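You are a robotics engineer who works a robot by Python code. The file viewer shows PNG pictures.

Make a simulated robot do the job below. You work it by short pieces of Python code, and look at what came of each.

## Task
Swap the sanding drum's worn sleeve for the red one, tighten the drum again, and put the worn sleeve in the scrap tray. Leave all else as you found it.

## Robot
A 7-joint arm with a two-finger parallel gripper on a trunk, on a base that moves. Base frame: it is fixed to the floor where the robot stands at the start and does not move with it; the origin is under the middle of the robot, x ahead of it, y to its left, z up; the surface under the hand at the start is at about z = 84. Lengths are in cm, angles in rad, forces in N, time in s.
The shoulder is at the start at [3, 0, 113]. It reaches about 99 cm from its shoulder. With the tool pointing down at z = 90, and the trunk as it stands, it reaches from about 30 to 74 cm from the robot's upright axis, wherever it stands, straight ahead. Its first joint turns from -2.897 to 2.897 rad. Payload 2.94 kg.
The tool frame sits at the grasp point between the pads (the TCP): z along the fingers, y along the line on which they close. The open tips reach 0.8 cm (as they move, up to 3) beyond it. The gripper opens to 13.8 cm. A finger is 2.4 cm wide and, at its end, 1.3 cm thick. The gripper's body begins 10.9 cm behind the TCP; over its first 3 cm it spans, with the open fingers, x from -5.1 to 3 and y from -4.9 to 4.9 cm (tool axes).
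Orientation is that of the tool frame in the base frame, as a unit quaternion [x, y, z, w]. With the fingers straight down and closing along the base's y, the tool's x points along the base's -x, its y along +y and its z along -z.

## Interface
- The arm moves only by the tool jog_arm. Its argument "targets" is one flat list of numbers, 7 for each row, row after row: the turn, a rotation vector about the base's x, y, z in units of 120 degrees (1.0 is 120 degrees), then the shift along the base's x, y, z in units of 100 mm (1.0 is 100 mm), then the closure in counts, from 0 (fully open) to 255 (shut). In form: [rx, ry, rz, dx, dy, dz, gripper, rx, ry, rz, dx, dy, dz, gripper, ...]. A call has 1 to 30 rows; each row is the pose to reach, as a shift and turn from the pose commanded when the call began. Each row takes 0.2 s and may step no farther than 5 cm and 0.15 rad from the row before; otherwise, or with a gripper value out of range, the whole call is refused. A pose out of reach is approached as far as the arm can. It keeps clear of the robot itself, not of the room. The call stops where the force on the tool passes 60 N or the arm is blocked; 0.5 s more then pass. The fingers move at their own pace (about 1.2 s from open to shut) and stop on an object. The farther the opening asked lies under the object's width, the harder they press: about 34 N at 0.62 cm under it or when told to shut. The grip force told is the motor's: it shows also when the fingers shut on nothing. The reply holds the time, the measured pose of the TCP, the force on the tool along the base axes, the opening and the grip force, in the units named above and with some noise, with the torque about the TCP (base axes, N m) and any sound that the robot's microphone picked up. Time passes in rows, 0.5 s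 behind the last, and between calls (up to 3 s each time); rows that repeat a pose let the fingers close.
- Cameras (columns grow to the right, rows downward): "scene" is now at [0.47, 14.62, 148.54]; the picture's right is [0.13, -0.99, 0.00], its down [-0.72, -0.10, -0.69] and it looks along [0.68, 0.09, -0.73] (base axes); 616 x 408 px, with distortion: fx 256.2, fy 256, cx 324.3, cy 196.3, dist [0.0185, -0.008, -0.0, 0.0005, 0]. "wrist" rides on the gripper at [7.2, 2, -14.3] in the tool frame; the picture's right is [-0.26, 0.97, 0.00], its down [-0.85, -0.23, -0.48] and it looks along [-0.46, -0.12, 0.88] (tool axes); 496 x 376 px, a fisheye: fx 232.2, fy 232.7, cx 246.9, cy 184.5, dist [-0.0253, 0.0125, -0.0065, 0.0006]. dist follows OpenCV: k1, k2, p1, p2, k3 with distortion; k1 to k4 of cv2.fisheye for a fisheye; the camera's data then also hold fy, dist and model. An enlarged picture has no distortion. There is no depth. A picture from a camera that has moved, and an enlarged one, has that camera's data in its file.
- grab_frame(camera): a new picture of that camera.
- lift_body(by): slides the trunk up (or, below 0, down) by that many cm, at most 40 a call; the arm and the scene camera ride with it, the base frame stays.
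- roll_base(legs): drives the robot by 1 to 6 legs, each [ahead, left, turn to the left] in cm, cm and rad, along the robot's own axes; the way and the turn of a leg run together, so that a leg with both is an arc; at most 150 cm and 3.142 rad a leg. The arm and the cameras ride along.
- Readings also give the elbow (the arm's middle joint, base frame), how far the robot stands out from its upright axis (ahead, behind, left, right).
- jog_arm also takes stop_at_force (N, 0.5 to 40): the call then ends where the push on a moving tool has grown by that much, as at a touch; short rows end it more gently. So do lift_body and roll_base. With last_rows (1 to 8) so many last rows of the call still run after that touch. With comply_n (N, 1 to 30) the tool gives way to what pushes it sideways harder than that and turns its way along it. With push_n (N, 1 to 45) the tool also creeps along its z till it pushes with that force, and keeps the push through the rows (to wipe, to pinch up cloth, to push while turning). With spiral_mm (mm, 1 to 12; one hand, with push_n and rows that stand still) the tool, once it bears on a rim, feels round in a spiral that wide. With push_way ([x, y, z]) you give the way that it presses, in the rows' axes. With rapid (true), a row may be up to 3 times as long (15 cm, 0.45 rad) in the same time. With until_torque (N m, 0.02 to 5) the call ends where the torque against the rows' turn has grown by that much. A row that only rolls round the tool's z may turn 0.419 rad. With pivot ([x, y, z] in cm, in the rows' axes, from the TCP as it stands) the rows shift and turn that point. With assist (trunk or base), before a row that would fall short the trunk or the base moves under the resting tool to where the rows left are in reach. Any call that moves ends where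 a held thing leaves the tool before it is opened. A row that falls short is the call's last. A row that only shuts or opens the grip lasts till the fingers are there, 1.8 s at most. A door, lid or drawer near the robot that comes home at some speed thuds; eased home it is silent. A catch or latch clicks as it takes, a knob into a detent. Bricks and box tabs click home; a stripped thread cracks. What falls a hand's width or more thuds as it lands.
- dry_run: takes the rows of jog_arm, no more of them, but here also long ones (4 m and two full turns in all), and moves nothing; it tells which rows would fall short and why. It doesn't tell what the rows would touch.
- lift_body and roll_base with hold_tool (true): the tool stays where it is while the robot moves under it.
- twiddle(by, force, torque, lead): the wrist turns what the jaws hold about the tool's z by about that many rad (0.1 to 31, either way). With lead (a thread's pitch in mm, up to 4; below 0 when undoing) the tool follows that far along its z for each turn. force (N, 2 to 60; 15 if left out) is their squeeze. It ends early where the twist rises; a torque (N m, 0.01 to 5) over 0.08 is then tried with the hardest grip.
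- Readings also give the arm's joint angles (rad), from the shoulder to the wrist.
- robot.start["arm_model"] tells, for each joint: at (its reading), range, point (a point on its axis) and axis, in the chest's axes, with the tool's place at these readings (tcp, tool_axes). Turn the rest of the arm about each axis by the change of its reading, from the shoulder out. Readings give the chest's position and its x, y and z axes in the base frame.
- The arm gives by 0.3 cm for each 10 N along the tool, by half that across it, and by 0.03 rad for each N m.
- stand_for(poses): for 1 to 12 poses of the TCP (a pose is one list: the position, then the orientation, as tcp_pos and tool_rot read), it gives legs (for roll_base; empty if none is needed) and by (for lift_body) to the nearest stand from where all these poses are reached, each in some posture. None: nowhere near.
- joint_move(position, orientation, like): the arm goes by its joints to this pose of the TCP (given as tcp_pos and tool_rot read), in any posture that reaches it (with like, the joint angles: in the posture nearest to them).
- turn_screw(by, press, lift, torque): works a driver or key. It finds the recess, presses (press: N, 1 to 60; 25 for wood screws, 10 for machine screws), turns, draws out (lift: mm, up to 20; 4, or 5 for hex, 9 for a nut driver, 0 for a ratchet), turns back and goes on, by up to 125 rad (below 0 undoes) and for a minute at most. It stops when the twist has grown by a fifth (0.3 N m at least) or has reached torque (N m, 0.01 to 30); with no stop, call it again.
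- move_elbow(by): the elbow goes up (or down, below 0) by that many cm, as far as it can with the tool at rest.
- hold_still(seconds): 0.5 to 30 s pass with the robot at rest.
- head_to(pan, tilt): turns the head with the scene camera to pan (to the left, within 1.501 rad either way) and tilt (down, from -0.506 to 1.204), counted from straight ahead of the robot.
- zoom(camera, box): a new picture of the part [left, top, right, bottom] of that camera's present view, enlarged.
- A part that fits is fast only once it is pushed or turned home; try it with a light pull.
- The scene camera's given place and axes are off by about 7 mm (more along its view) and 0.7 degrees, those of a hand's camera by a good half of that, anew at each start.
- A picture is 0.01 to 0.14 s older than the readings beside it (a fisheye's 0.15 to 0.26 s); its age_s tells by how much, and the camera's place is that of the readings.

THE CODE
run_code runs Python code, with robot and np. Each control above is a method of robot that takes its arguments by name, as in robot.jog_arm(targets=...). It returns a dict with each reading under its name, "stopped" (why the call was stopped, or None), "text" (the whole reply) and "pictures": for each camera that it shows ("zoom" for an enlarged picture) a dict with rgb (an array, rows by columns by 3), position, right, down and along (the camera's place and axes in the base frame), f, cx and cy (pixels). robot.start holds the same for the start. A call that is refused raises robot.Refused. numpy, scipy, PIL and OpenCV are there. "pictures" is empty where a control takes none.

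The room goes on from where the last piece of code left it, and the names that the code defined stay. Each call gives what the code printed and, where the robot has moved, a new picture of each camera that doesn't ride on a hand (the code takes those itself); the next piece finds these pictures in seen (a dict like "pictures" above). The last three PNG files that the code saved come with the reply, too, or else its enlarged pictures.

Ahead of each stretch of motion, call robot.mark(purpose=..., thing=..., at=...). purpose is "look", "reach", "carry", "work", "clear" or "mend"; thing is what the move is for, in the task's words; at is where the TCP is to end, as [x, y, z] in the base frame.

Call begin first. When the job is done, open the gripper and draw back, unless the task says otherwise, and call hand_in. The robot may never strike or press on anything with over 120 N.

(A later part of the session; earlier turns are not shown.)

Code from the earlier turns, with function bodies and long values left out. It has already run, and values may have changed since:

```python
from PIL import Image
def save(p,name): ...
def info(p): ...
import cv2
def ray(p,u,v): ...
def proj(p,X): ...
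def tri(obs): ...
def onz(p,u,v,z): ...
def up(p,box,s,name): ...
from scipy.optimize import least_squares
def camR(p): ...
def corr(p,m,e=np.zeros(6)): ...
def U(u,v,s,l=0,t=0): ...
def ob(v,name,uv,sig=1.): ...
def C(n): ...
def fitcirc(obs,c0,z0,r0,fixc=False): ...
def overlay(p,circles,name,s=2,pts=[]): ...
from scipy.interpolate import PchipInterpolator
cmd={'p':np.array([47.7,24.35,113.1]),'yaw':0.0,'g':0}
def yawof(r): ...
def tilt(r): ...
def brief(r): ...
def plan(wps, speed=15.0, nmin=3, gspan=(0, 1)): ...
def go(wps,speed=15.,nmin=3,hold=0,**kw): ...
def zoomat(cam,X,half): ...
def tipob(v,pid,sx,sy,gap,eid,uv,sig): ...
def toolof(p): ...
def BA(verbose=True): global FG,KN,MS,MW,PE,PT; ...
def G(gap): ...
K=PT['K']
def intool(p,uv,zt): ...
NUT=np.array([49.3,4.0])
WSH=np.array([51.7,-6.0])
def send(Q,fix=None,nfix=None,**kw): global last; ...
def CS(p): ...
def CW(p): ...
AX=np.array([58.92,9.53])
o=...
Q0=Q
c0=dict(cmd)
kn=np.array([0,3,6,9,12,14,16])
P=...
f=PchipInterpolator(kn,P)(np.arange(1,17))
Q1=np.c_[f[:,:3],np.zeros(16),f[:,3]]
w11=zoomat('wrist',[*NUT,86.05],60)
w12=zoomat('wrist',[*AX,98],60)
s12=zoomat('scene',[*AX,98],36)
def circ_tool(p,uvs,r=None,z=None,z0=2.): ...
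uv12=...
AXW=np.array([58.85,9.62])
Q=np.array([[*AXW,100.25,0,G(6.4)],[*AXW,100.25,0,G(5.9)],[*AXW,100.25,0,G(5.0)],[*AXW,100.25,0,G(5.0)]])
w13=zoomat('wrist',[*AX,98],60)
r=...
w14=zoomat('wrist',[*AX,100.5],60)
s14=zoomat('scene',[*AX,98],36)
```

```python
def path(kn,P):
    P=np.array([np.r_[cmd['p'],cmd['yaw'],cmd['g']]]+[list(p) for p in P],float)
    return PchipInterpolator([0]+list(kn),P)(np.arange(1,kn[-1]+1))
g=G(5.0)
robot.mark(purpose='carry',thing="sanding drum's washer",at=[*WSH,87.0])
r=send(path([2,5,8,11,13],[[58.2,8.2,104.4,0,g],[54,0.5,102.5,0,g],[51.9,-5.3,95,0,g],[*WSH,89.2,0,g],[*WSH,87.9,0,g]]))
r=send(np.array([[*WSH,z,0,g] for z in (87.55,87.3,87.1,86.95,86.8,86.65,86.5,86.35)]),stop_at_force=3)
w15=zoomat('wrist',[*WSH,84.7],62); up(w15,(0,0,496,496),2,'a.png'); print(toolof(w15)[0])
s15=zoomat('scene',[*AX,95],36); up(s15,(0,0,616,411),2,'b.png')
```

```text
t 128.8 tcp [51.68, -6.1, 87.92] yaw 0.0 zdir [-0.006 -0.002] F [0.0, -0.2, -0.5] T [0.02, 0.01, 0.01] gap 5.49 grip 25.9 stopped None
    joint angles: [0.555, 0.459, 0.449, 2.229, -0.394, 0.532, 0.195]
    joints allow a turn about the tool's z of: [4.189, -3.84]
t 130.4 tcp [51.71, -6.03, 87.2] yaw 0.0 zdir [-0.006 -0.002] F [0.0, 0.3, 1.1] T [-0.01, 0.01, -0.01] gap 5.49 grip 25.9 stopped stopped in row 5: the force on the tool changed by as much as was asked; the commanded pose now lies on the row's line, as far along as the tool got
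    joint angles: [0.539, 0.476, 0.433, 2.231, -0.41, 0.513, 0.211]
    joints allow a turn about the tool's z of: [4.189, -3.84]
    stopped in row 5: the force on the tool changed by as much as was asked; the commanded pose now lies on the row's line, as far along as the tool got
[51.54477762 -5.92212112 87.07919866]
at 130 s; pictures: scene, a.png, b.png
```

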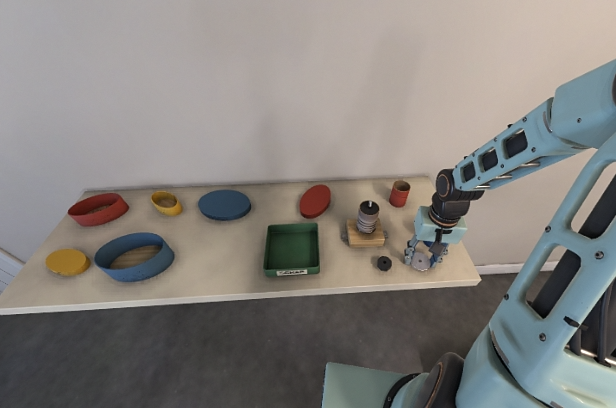

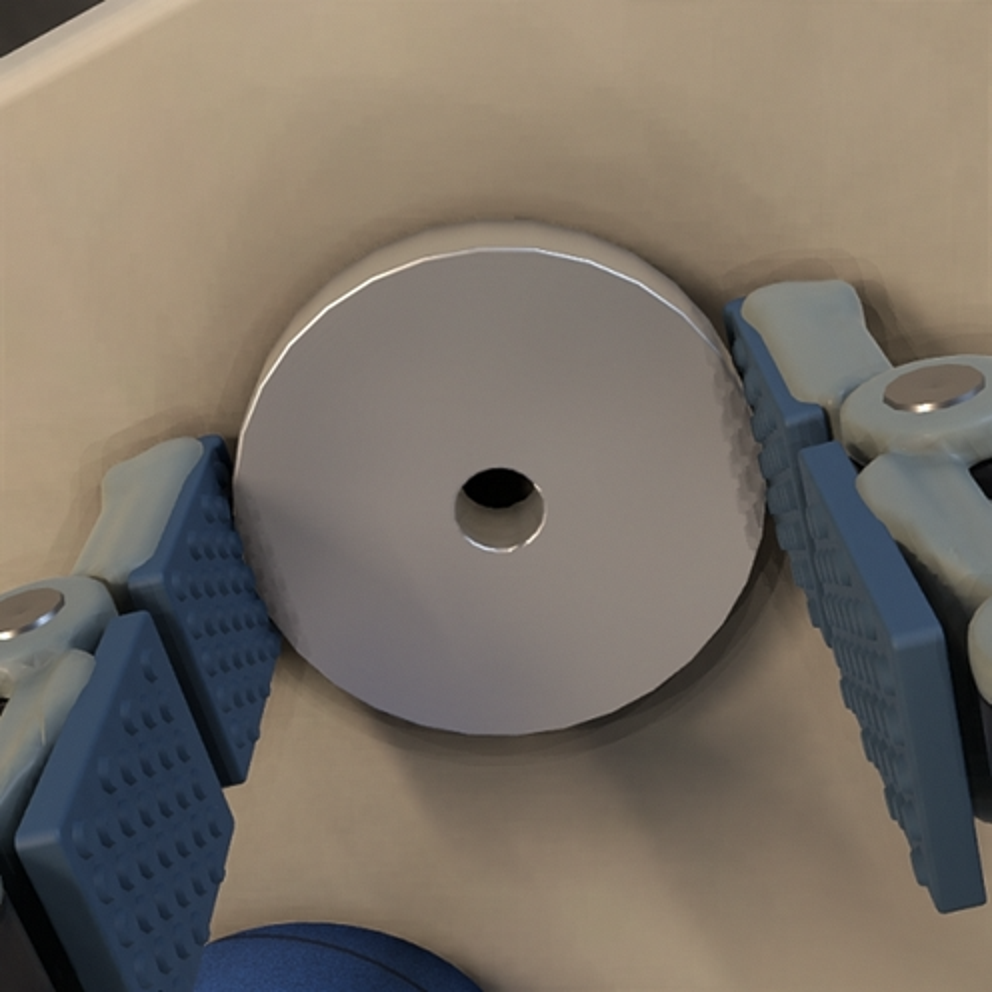

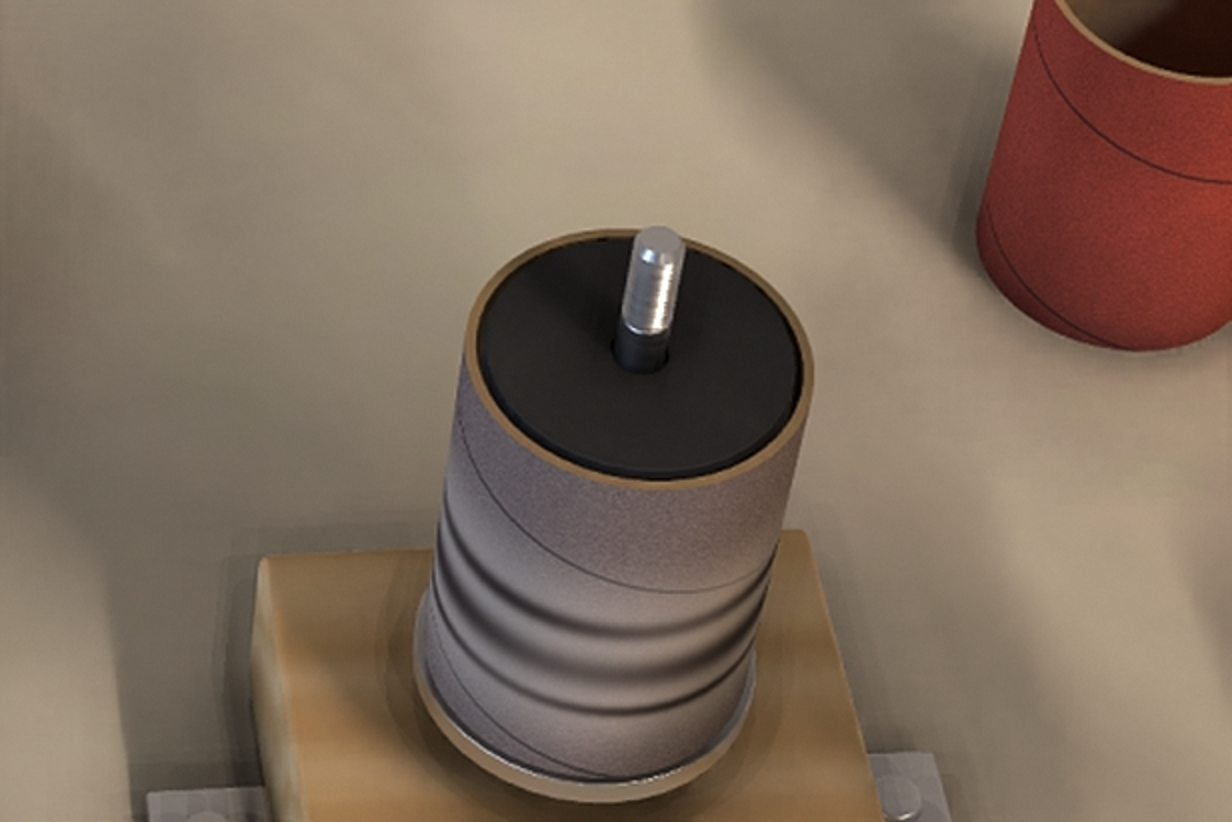

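```python
sf=robot.grab_frame(camera='scene')['pictures']['scene']
for a,b in (((267,225),(333,137)),((318,223),(261,168)),((319,266),(229,97)),((264,269),(306,65))):
    print(tri([(CS(sf),*a),(C('w2f'),*b)]))
cmd['p']=np.array([*WSH,87.1]); cmd['yaw']=0.; ZWSH=87.08
robot.mark(purpose='clear',thing="sanding drum's washer",at=[*WSH,87.6])
r=send(np.array([[*WSH,87.1,0,G(6.5)],[*WSH,87.6,0,G(6.8)]]))
w16=zoomat('wrist',[*WSH,84.7],62); up(w16,(0,0,496,496),2,'c.png')
AX=np.array([58.88,9.57])
robot.mark(purpose='reach',thing="worn sleeve",at=[*AX,96.6])
g=G(7.2)
r=send(path([2,5,8,11,13,16,18],[[51.7,-5.9,91,0,g],[52.3,-3.8,100.5,0,g],[56,4.2,104.8,0,g],[58.7,9.2,104.0,0,g],[*AX,101.5,0,g],[*AX,97.6,0,G(6.6)],[*AX,96.6,0,G(6.4)]]))
w17=zoomat('wrist',[*AX,96.8],70); up(w17,(0,0,496,496),2,'a.png'); print(toolof(w17)[0])
s17=zoomat('scene',[*AX,95],36); up(s17,(0,0,616,411),2,'b.png')
```

```text
(array([55.52111633, 38.32169138, 88.58389112]), [0.21, 0.21])
(array([58.37482047, 23.72708555, 88.32185711]), [0.03, 0.03])
(array([44.33708018, 21.58013422, 88.31306924]), [0.29, 0.29])
(array([41.96439061, 35.64877756, 87.92916127]), [0.19, 0.19])
t 131.7 tcp [51.7, -5.97, 87.7] yaw 0.0 zdir [-0.006 -0.002] F [0.6, 0.1, 0.0] T [-0.03, 0.0, -0.01] gap 6.81 grip 0.0 stopped None
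    joint angles: [0.548, 0.464, 0.443, 2.231, -0.398, 0.525, 0.201]
    joints allow a turn about the tool's z of: [4.189, -3.84]
t 135.8 tcp [58.74, 9.63, 96.58] yaw -0.1 zdir [-0.006 -0.002] F [0.7, 0.8, 0.8] T [-0.02, 0.01, -0.03] gap 6.3 grip 0.0 stopped None
    joint angles: [0.283, 0.457, 0.616, 1.92, -0.342, 0.874, 0.51]
    joints allow a turn about the tool's z of: [3.665, -4.189]
[58.83827129  9.65810173 96.62288152]
at 136 s; pictures: scene, c.png, a.png, b.png
```

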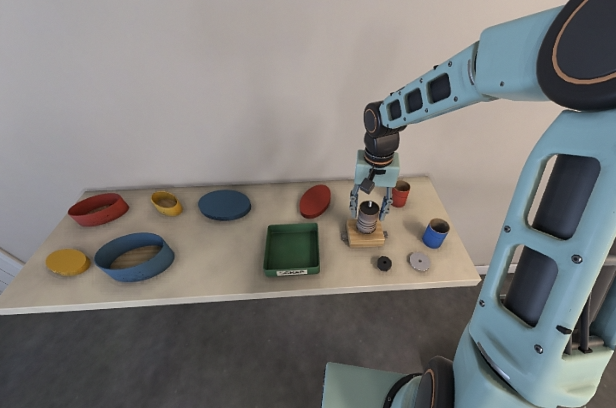

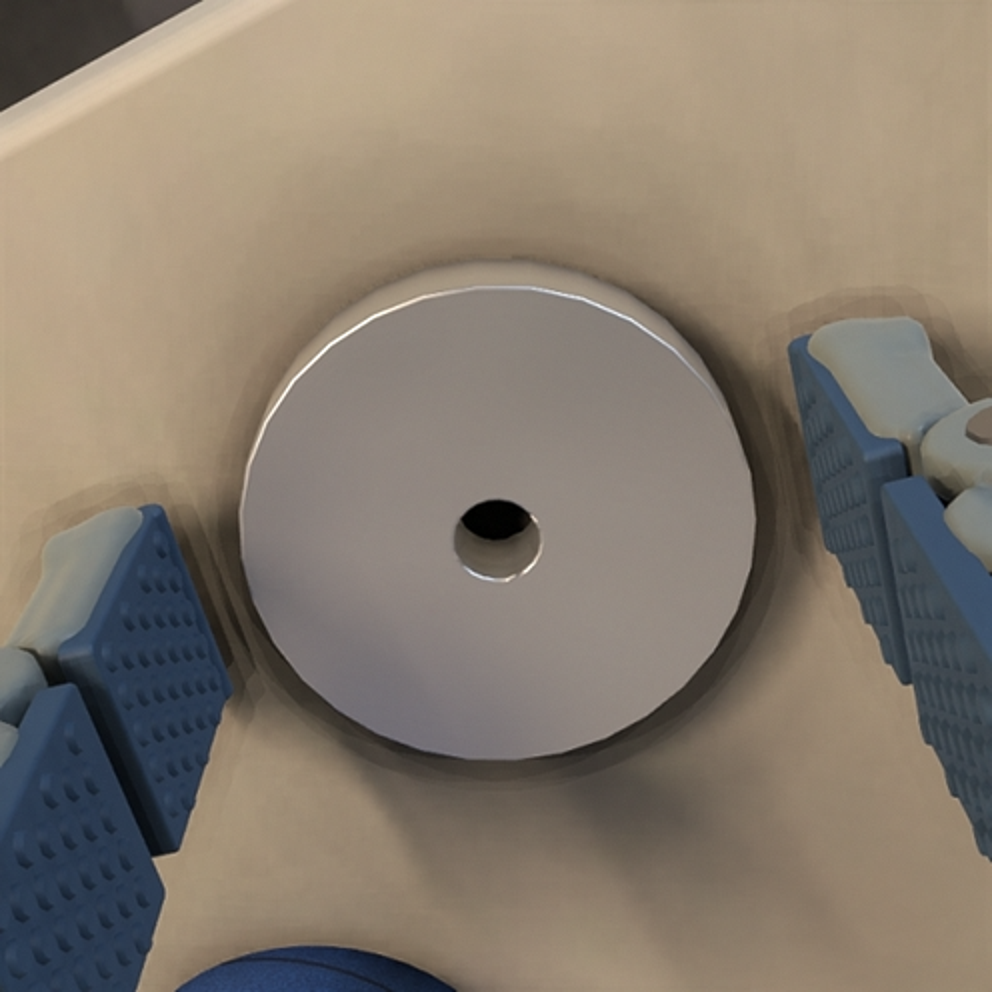

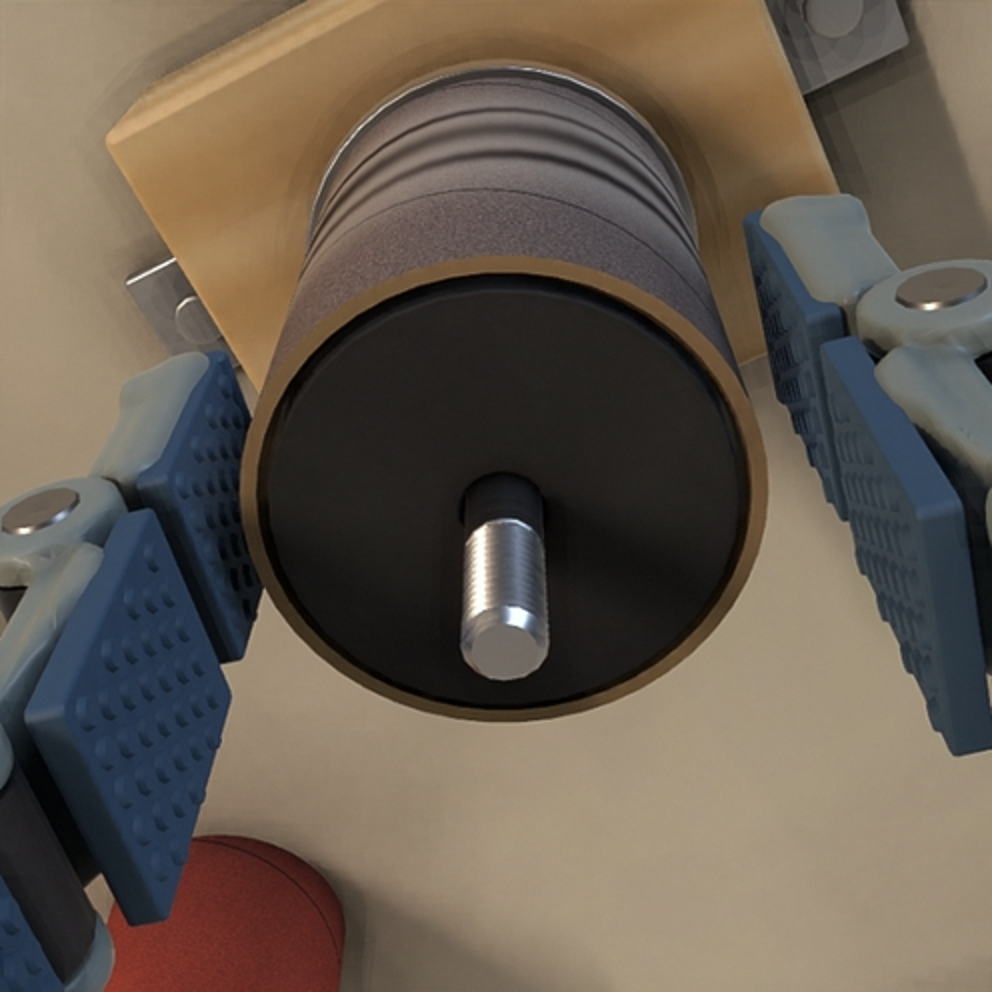

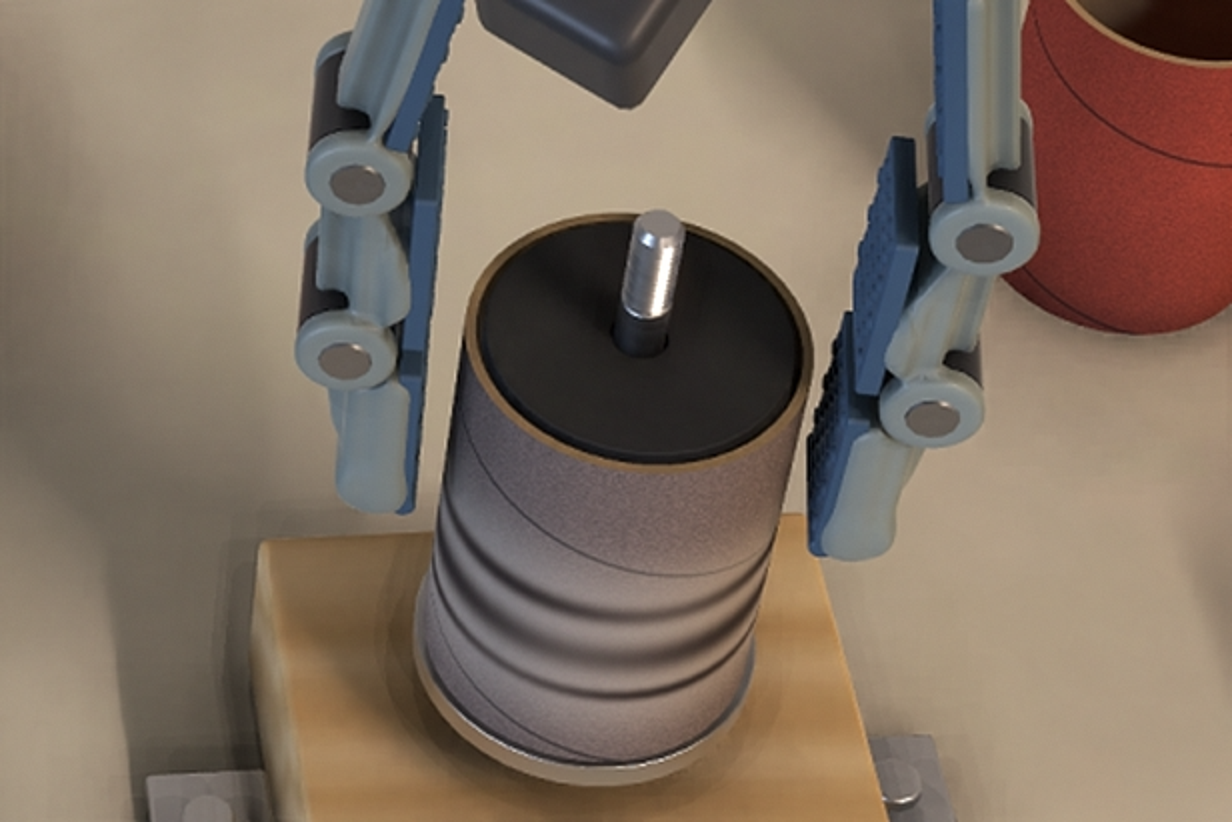

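```python
uv17=[U(*uv,2) for uv in [(241,490),(262,395),(330,310),(420,265),(510,255),(610,275),(700,330),(755,410),(769,490),(745,585),(680,665),(600,707),(510,721),(400,705),(310,655),(255,570)]]
print('outer',circ_tool(w17,uv17,r=2.72),circ_tool(w17,uv17,z=-.25))
uvi=[U(*uv,2) for uv in [(257,490),(278,400),(345,320),(430,281),(510,273),(605,292),(690,345),(740,420),(753,490),(730,580),(670,655),(595,695),(510,708),(405,692),(320,645),(270,565)]]
print('inner',circ_tool(w17,uvi,z=-.25))
print('stud top',intool(w17,U(504,651,2),-2.8).round(2))
robot.mark(purpose='reach',thing="worn sleeve",at=[*AX,96.6])
g=G(5.15)
r=send(np.array([[*AX,96.6,0,G(5.9)],[*AX,96.6,0,g],[*AX,96.6,0,g]]),fix=(-0.005,-0.0015),nfix=1)
```

```text
outer (array([ 0.062, -0.012, -0.58 ]), np.float64(0.045)) (array([-0.111, -0.055,  2.785]), np.float64(0.046))
inner (array([-0.108, -0.055,  2.608]), np.float64(0.046))
stud top [-0.2 -0.1 -2.8]
t 136.7 tcp [58.69, 9.62, 96.59] yaw -0.1 zdir [ 0.004 -0.004] F [-0.3, -0.2, 0.0] T [0.01, 0.0, -0.02] gap 5.46 grip 13.4 stopped None
    mean force: [0.01, -0.04, 0.24]
    joint angles: [0.284, 0.45, 0.616, 1.93, -0.342, 0.862, 0.511]
    joints allow a turn about the tool's z of: [3.665, -4.189]
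at 137 s; pictures: scene
```

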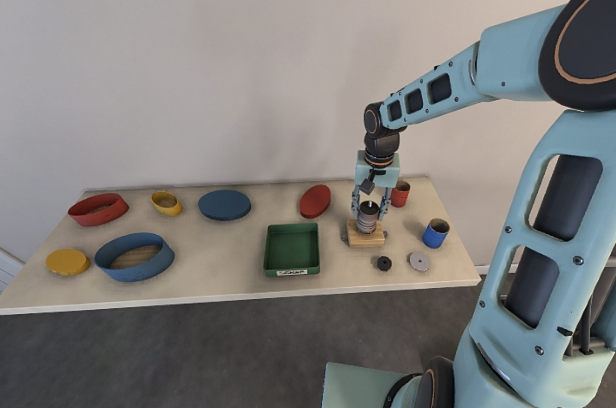

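```python
w18=zoomat('wrist',[*AX,96.8],70); print(toolof(w18)[0], toolof(w18)[1][:2,2])
TRAY=np.array([50.0,29.8])
robot.mark(purpose='work',thing="worn sleeve",at=[*AX,108.2])
r=send(path([2,5,8],[[*AX,97.2,0,g],[*AX,98.5,0,g],[*AX,100.0,0,g]]),stop_at_force=12)
w19=zoomat('wrist',[*AX,99.5],70); up(w19,(0,0,496,496),2,'a.png'); print(toolof(w19)[0], toolof(w19)[1][:2,2])
s19=zoomat('scene',[*AX,96],39); up(s19,(0,0,616,411),2,'b.png')
```

```text
[58.68552392  9.62571902 96.5921646 ] [ 0.00368835 -0.00270792]
t 138.8 tcp [58.79, 9.54, 100.01] yaw -0.1 zdir [ 0.004 -0.002] F [0.3, 0.3, 0.0] T [0.01, 0.04, 0.01] gap 5.35 grip 15.3 stopped None
    joint angles: [0.307, 0.394, 0.639, 1.892, -0.291, 0.944, 0.468]
    joints allow a turn about the tool's z of: [2.793, -4.189]
[58.89701116  9.44513575 99.98173637] [ 0.00504975 -0.00256388]
at 139 s; pictures: scene, a.png, b.png
```

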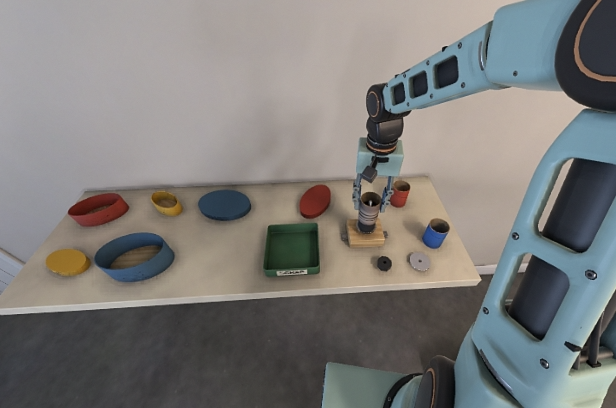

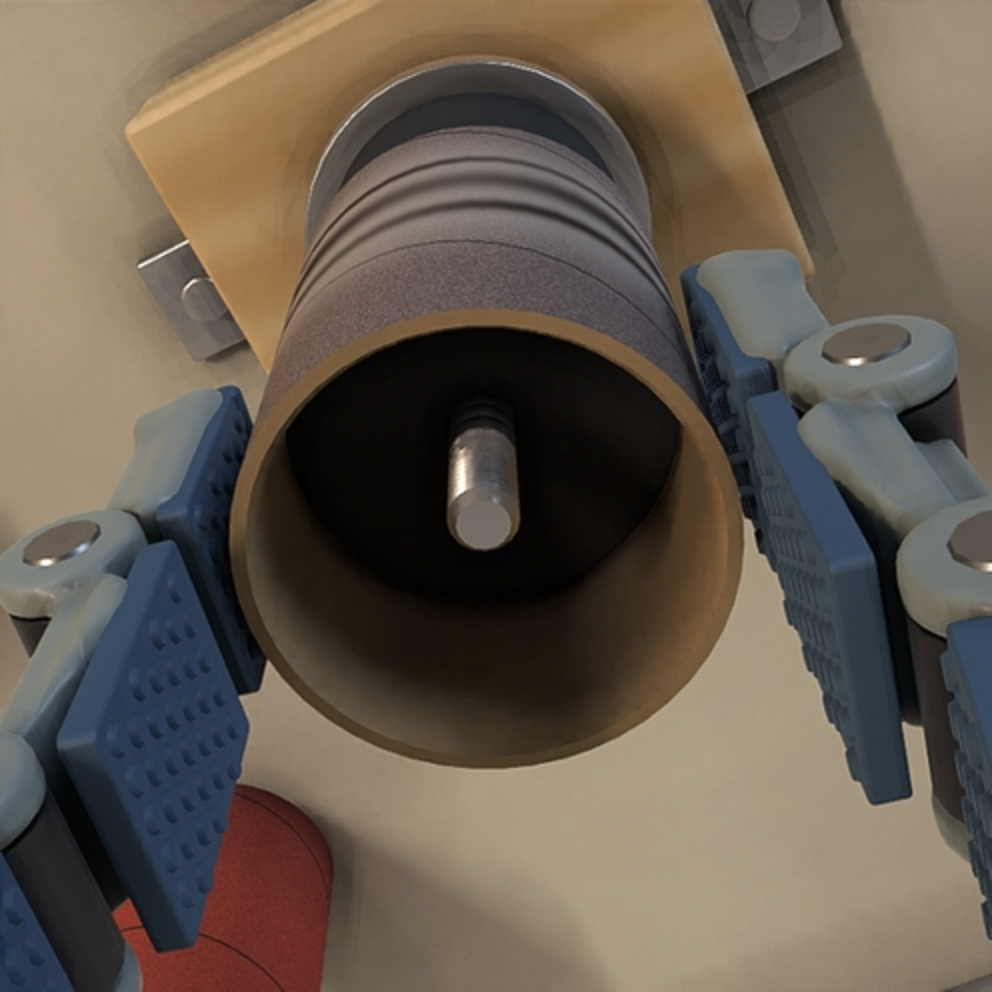

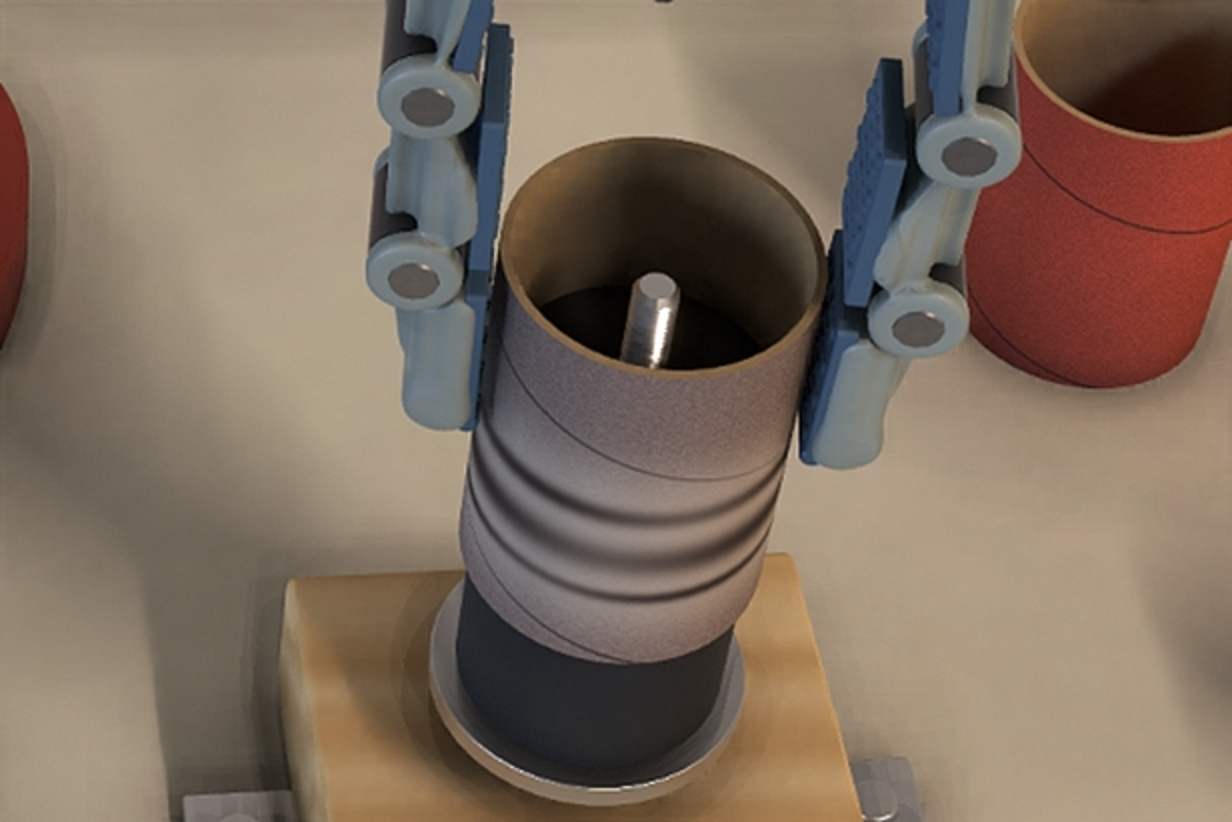

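```python
robot.mark(purpose='carry',thing="worn sleeve",at=[*TRAY,91.3])
r=send(path([3,6,8,11,14,17,19],[[*AX,103.2,0,g],[*AX,107.3,0,g],[58.4,10.6,109,0,g],[54.5,20,108,0,g],[50.6,28.6,102,0,g],[*TRAY,94.5,0,g],[*TRAY,92.6,0,g]]))
r=send(np.array([[*TRAY,z,0,g] for z in (92.15,91.8,91.55,91.35,91.15,90.95,90.75,90.55)]),stop_at_force=3)
w20=robot.grab_frame(camera='wrist')['pictures']['wrist']; up(w20,(0,0,496,376),2,'a.png')
s20=zoomat('scene',[*AX,94],36); up(s20,(0,0,616,411),2,'b.png')
s20r=zoomat('scene',[74.7,-1.4,88],30); up(s20r,(0,0,616,411),2,'c.png')
```

```text
t 142.9 tcp [50.12, 30.02, 92.52] yaw -0.1 zdir [ 0.004 -0.002] F [-0.4, 0.1, 0.7] T [0.02, 0.0, 0.01] gap 5.35 grip 14.9 stopped None
    joint angles: [-0.194, 0.574, 0.651, 1.909, -0.476, 0.815, 1.103]
    joints allow a turn about the tool's z of: [3.142, -4.538]
t 144.5 tcp [50.05, 29.88, 91.36] yaw -0.1 zdir [ 0.004 -0.002] F [0.2, 1.1, 0.3] T [0.02, -0.02, 0.0] gap 5.35 grip 14.9 stopped stopped in row 5: the force on the tool changed by as much as was asked; the commanded pose now lies on the row's line, as far along as the tool got
    joint angles: [-0.206, 0.592, 0.634, 1.918, -0.49, 0.789, 1.114]
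    joints allow a turn about the tool's z of: [3.142, -4.538]
    stopped in row 5: the force on the tool changed by as much as was asked; the commanded pose now lies on the row's line, as far along as the tool got
at 144 s; pictures: scene, a.png, b.png, c.png
```

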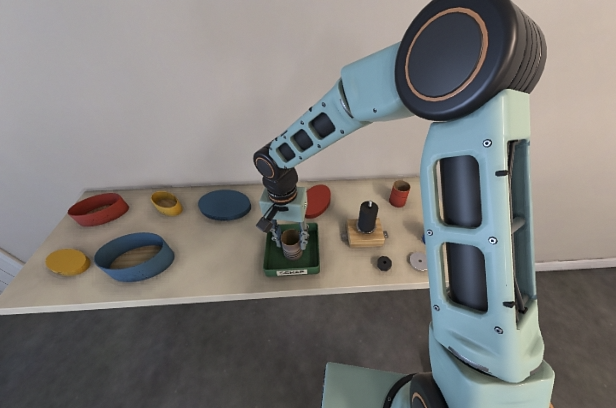

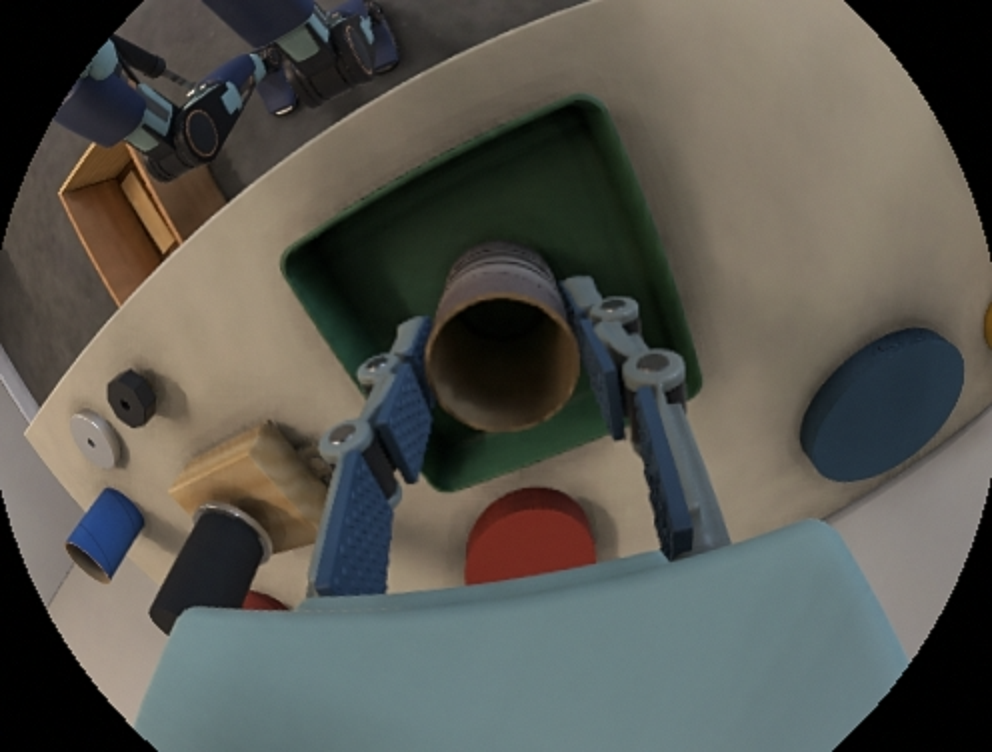

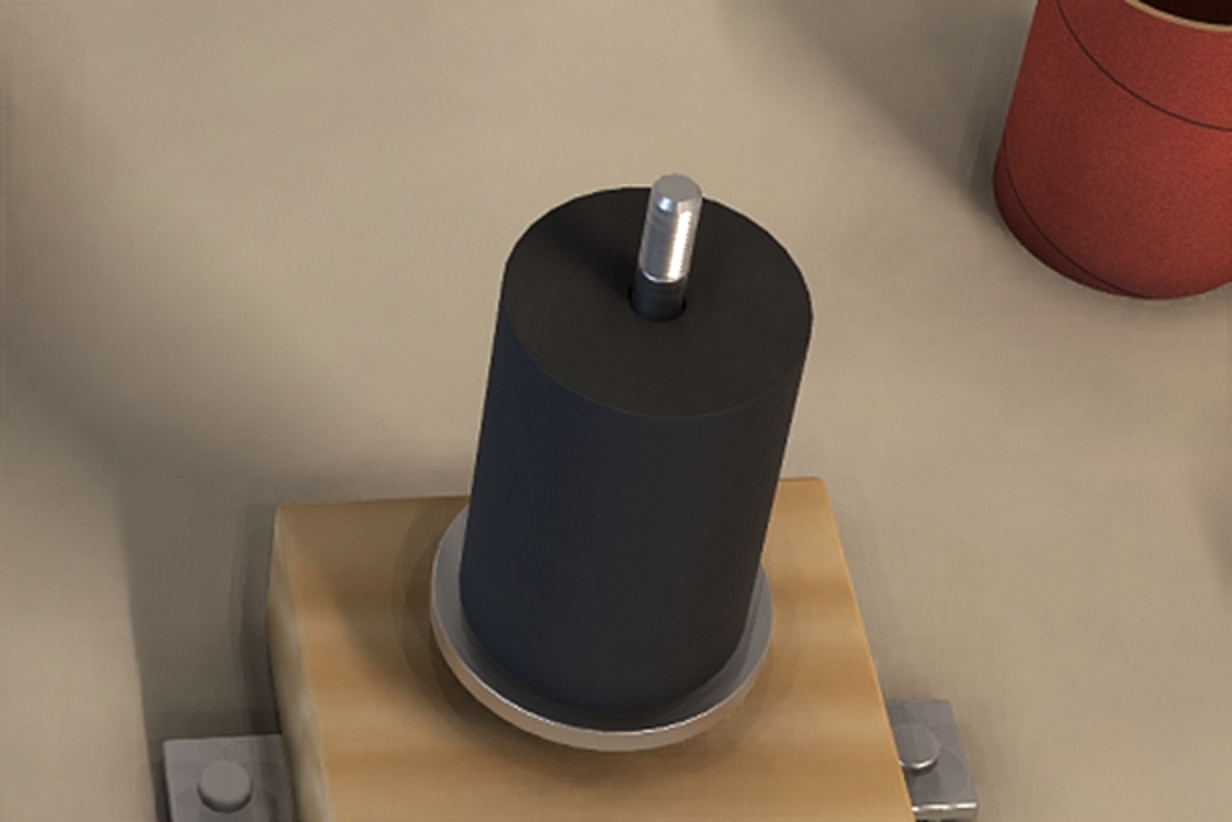

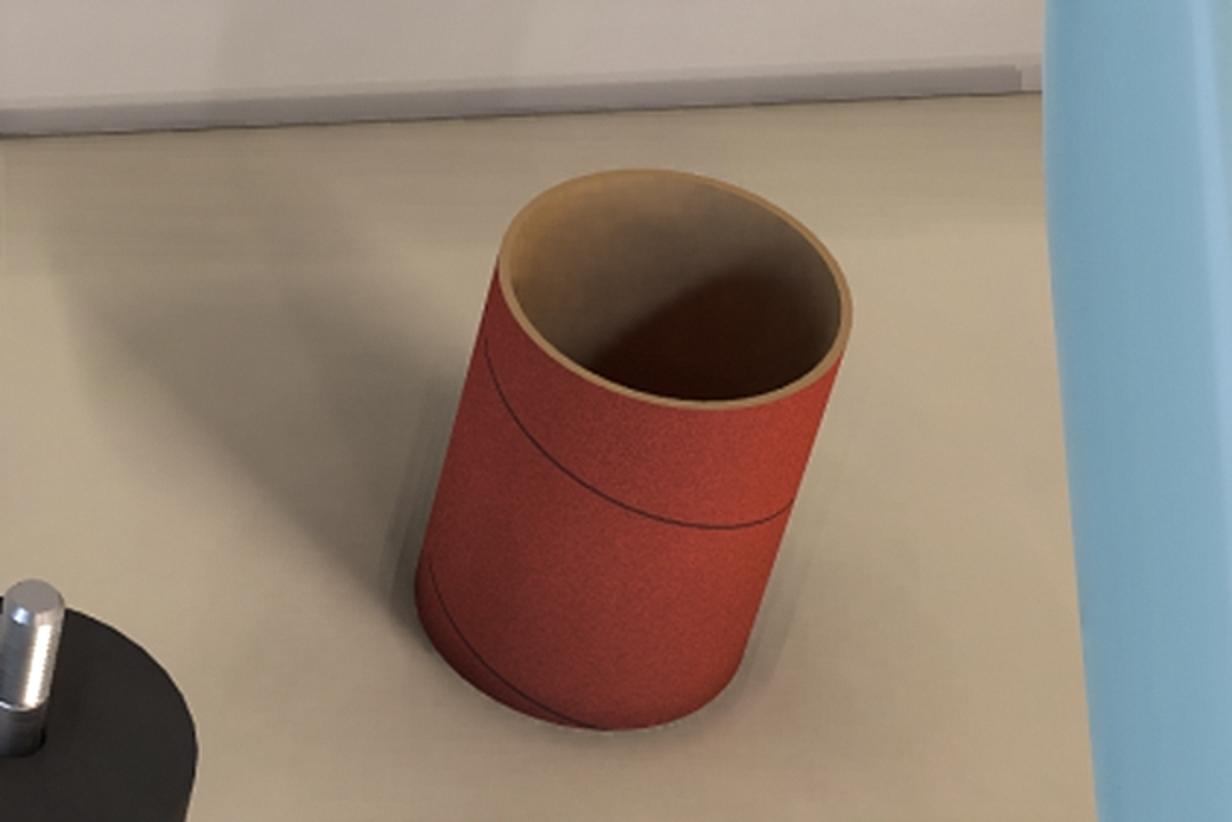

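```python
cmd['p']=np.array([*TRAY,91.33]); cmd['yaw']=0.
RED=np.array([74.7,-1.4])
robot.mark(purpose='clear',thing="worn sleeve",at=[*TRAY,92])
g=G(7.2)
r=send(np.array([[*TRAY,91.33,0,G(6.7)],[*TRAY,92,0,g]]))
robot.mark(purpose='reach',thing="red sleeve",at=[*RED,95.6])
r=send(path([2,5,9,13,16,18],[[50.1,29.7,96.5,0,g],[53.5,25.5,103.8,0,g],[63.5,13.5,106,0,g],[72.5,1.8,103,0,g],[74.6,-1.25,97.2,0,g],[*RED,95.6,0,g]]),fix=(0.002,-0.001))
w21=zoomat('wrist',[*RED,91.2],70); up(w21,(0,0,496,496),2,'a.png'); print(toolof(w21)[0], toolof(w21)[1][:2,2])
s21=zoomat('scene',[*RED,90],33); up(s21,(0,0,616,411),2,'b.png')
```

```text
t 146.0 tcp [50.01, 29.97, 92.25] yaw -0.1 zdir [ 0.004 -0.004] F [-0.4, 0.2, -0.1] T [-0.01, 0.02, -0.01] gap 7.09 grip 0.1 stopped None
    joint angles: [-0.201, 0.579, 0.642, 1.916, -0.48, 0.801, 1.107]
    joints allow a turn about the tool's z of: [3.142, -4.538]
t 150.0 tcp [74.67, -1.44, 95.64] yaw 0.1 zdir [0.004 0.   ] F [0.1, 0.0, -1.0] T [-0.01, -0.02, 0.02] gap 7.09 grip 0.1 stopped None
    joint angles: [0.344, 0.822, 0.546, 1.312, -0.436, 1.122, 0.246]
    joints allow a turn about the tool's z of: [3.491, -3.491]
[74.5314259  -1.26150633 95.60254949] [ 0.00300433 -0.00042734]
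at 150 s; pictures: scene, a.png, b.png
```

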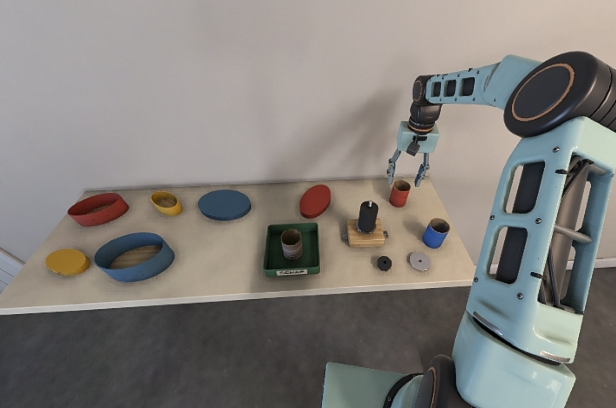

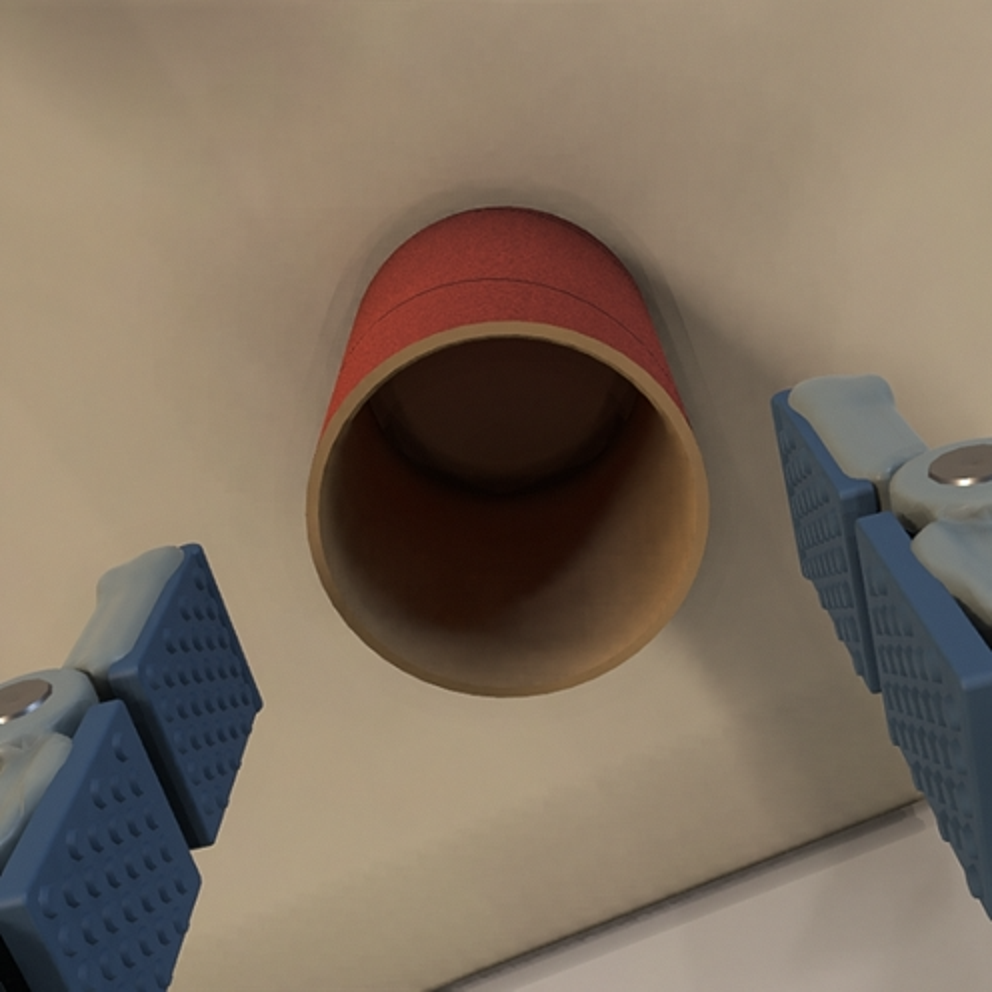

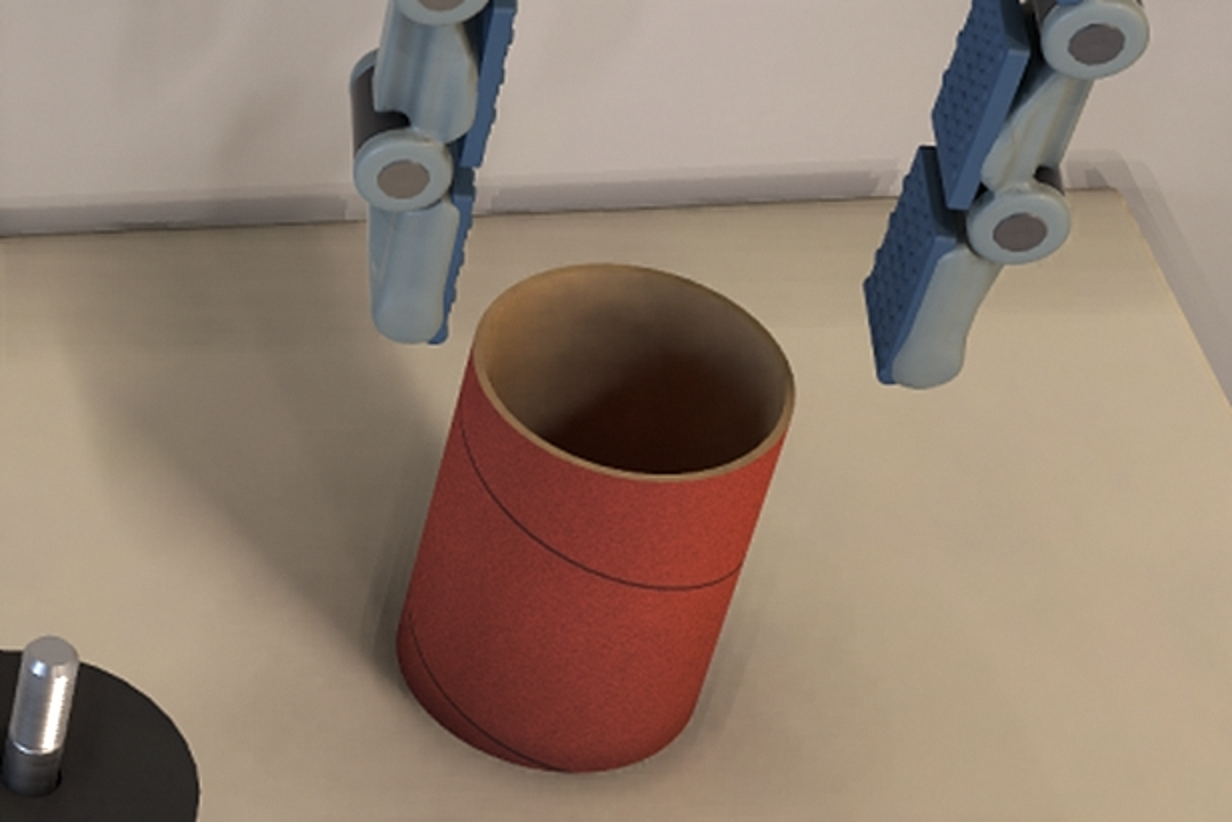

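```python
from scipy.ndimage import map_coordinates, gaussian_filter
def projtool(p,X):
    Tp,Tr=toolof(p); return proj(corr(p,MW),Tp+np.atleast_2d(X)@Tr.T)
def edgefit(p,c,z,r,arc=(0,360),win=0.08,free='xyz',it=3,show=None):
    # fit a circle (tool frame, normal along tool z) to the strongest colour edge near it
    im=gaussian_filter(p['rgb'].astype(float),(0.7,0.7,0)); x=np.array([c[0],c[1],z,r],float)
    a=np.radians(np.linspace(*arc,90)); idx=['xyzr'.index(k) for k in free]
    for _ in range(it):
        ds=np.linspace(-win,win,41); pts=[];wt=[]
        for t in a:
            X=np.c_[x[0]+(x[3]+ds)*np.cos(t),x[1]+(x[3]+ds)*np.sin(t),x[2]+0*ds]; uv=projtool(p,X)
            v=np.stack([map_coordinates(im[...,k],[uv[:,1],uv[:,0]],order=3,mode='nearest') for k in range(3)],1) if False else np.stack([map_coordinates(im[...,k],[uv[:,1],uv[:,0]],order=1,mode='nearest') for k in range(3)],1)
            gr=gaussian_filter(np.linalg.norm(np.gradient(v,axis=0),axis=1),2); j=gr.argmax()
            if 1<j<39: pts.append(uv[j]); wt.append(gr[j])
        q=corr(p,MW); Tp,Tr=toolof(p); rays=[ray(q,*uv) for uv in pts]; o=Tr.T@(rays[0][0]-Tp); D=np.array([Tr.T@d for _,d in rays])
        def res(y):
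            xx=x.copy(); xx[idx]=y; P=o+D*((xx[2]-o[2])/D[:,2:3]); return np.hypot(P[:,0]-xx[0],P[:,1]-xx[1])-xx[3]
        s=least_squares(res,x[idx],loss='cauchy',f_scale=0.015); x[idx]=s.x
    if show:
        I=np.array(Image.fromarray(p['rgb']).resize((992,992),Image.BICUBIC))
        for u,v in projtool(p,np.c_[x[0]+x[3]*np.cos(a),x[1]+x[3]*np.sin(a),x[2]+0*a]): cv2.circle(I,(int(round(2*u+.5)),int(round(2*v+.5))),1,(0,255,0),-1)
        Image.fromarray(I).save(show)
    return x.round(3),round(float(np.median(np.abs(s.fun))),4),len(pts)
uv21=[U(*uv,2) for uv in [(307,510),(325,430),(380,364),(450,329),(510,321),(590,337),(660,385),(700,450),(709,510),(690,590),(640,652),(570,688),(510,697),(430,685),(360,643),(320,580)]]
c,e=circ_tool(w21,uv21,r=2.74,z0=4); print(c,e)
print('red',edgefit(w21,c[:2],c[2],2.74), edgefit(w21,c[:2],4.35,2.74,free='xyr'))
print('worn w17',edgefit(w17,[0,-.03],-.45,2.74),edgefit(w17,[-.11,-.05],-.25,2.785,free='xyr'))
print('worn w19',edgefit(w19,[0,0],-.45,2.74,win=.12))
print('washer w12',edgefit(w12,[.11,.13],2.29,2.77),'w14',edgefit(w14,[.05,0],2.3,2.77,win=.12))
print('washer bench w16',edgefit(w16,[.05,0],2.9,2.77,win=.12),toolof(w16)[0])
```

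```text
[-0.127  0.049  4.412] 0.037
red (array([-0.129,  0.042,  4.453,  2.74 ]), 0.004, 90) (array([-0.088,  0.051,  4.35 ,  2.725]), 0.0041, 90)
worn w17 (array([-0.016, -0.03 , -0.418,  2.74 ]), 0.0041, 89) (array([-0.104, -0.052, -0.25 ,  2.773]), 0.004, 89)
worn w19 (array([-1.52e-01, -2.00e-03, -2.86e-01,  2.74e+00]), 0.0169, 90)
washer w12 (array([0.063, 0.12 , 2.387, 2.77 ]), 0.0077, 89) w14 (array([-0.061,  0.021,  2.175,  2.77 ]), 0.0061, 87)
washer bench w16 (array([0.193, 0.07 , 2.69 , 2.77 ]), 0.0231, 71) [51.75010394 -6.01924557 87.70071766]
at 150 s; pictures: none, as the robot has not moved
```

```python
RED=np.array([74.74,-1.34])
robot.mark(purpose='reach',thing="red sleeve",at=[*RED,91.0])
Q=path([2,4,6],[[*RED,94.0,0,G(7)],[*RED,91.8,0,G(6.6)],[*RED,91.0,0,G(6.2)]])
g=G(5.1)
Q=np.vstack([Q,[[*RED,91.0,0,G(5.8)],[*RED,91.0,0,g],[*RED,91.0,0,g]]])
r=send(Q)
w22=zoomat('wrist',[*RED,91.2],70); print(toolof(w22)[0], toolof(w22)[1][:2,2])
print(edgefit(w22,[0,0],-.27,2.725,win=.15,show='a.png'))
```

```text
t 152.7 tcp [74.62, -1.29, 91.12] yaw -0.1 zdir [0. 0.] F [-0.2, 0.6, -0.1] T [-0.04, 0.01, -0.01] gap 5.44 grip 18.3 stopped None
    mean force: [0.1, -0.13, -0.05]
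    joint angles: [0.328, 0.881, 0.513, 1.337, -0.456, 1.038, 0.26]
    joints allow a turn about the tool's z of: [3.491, -3.491]
[74.53175559 -1.23565148 91.19385308] [-0.0006459   0.00075275]
(array([-0.218,  0.011, -0.209,  2.725]), 0.0138, 74)
at 153 s; pictures: scene, a.png
```

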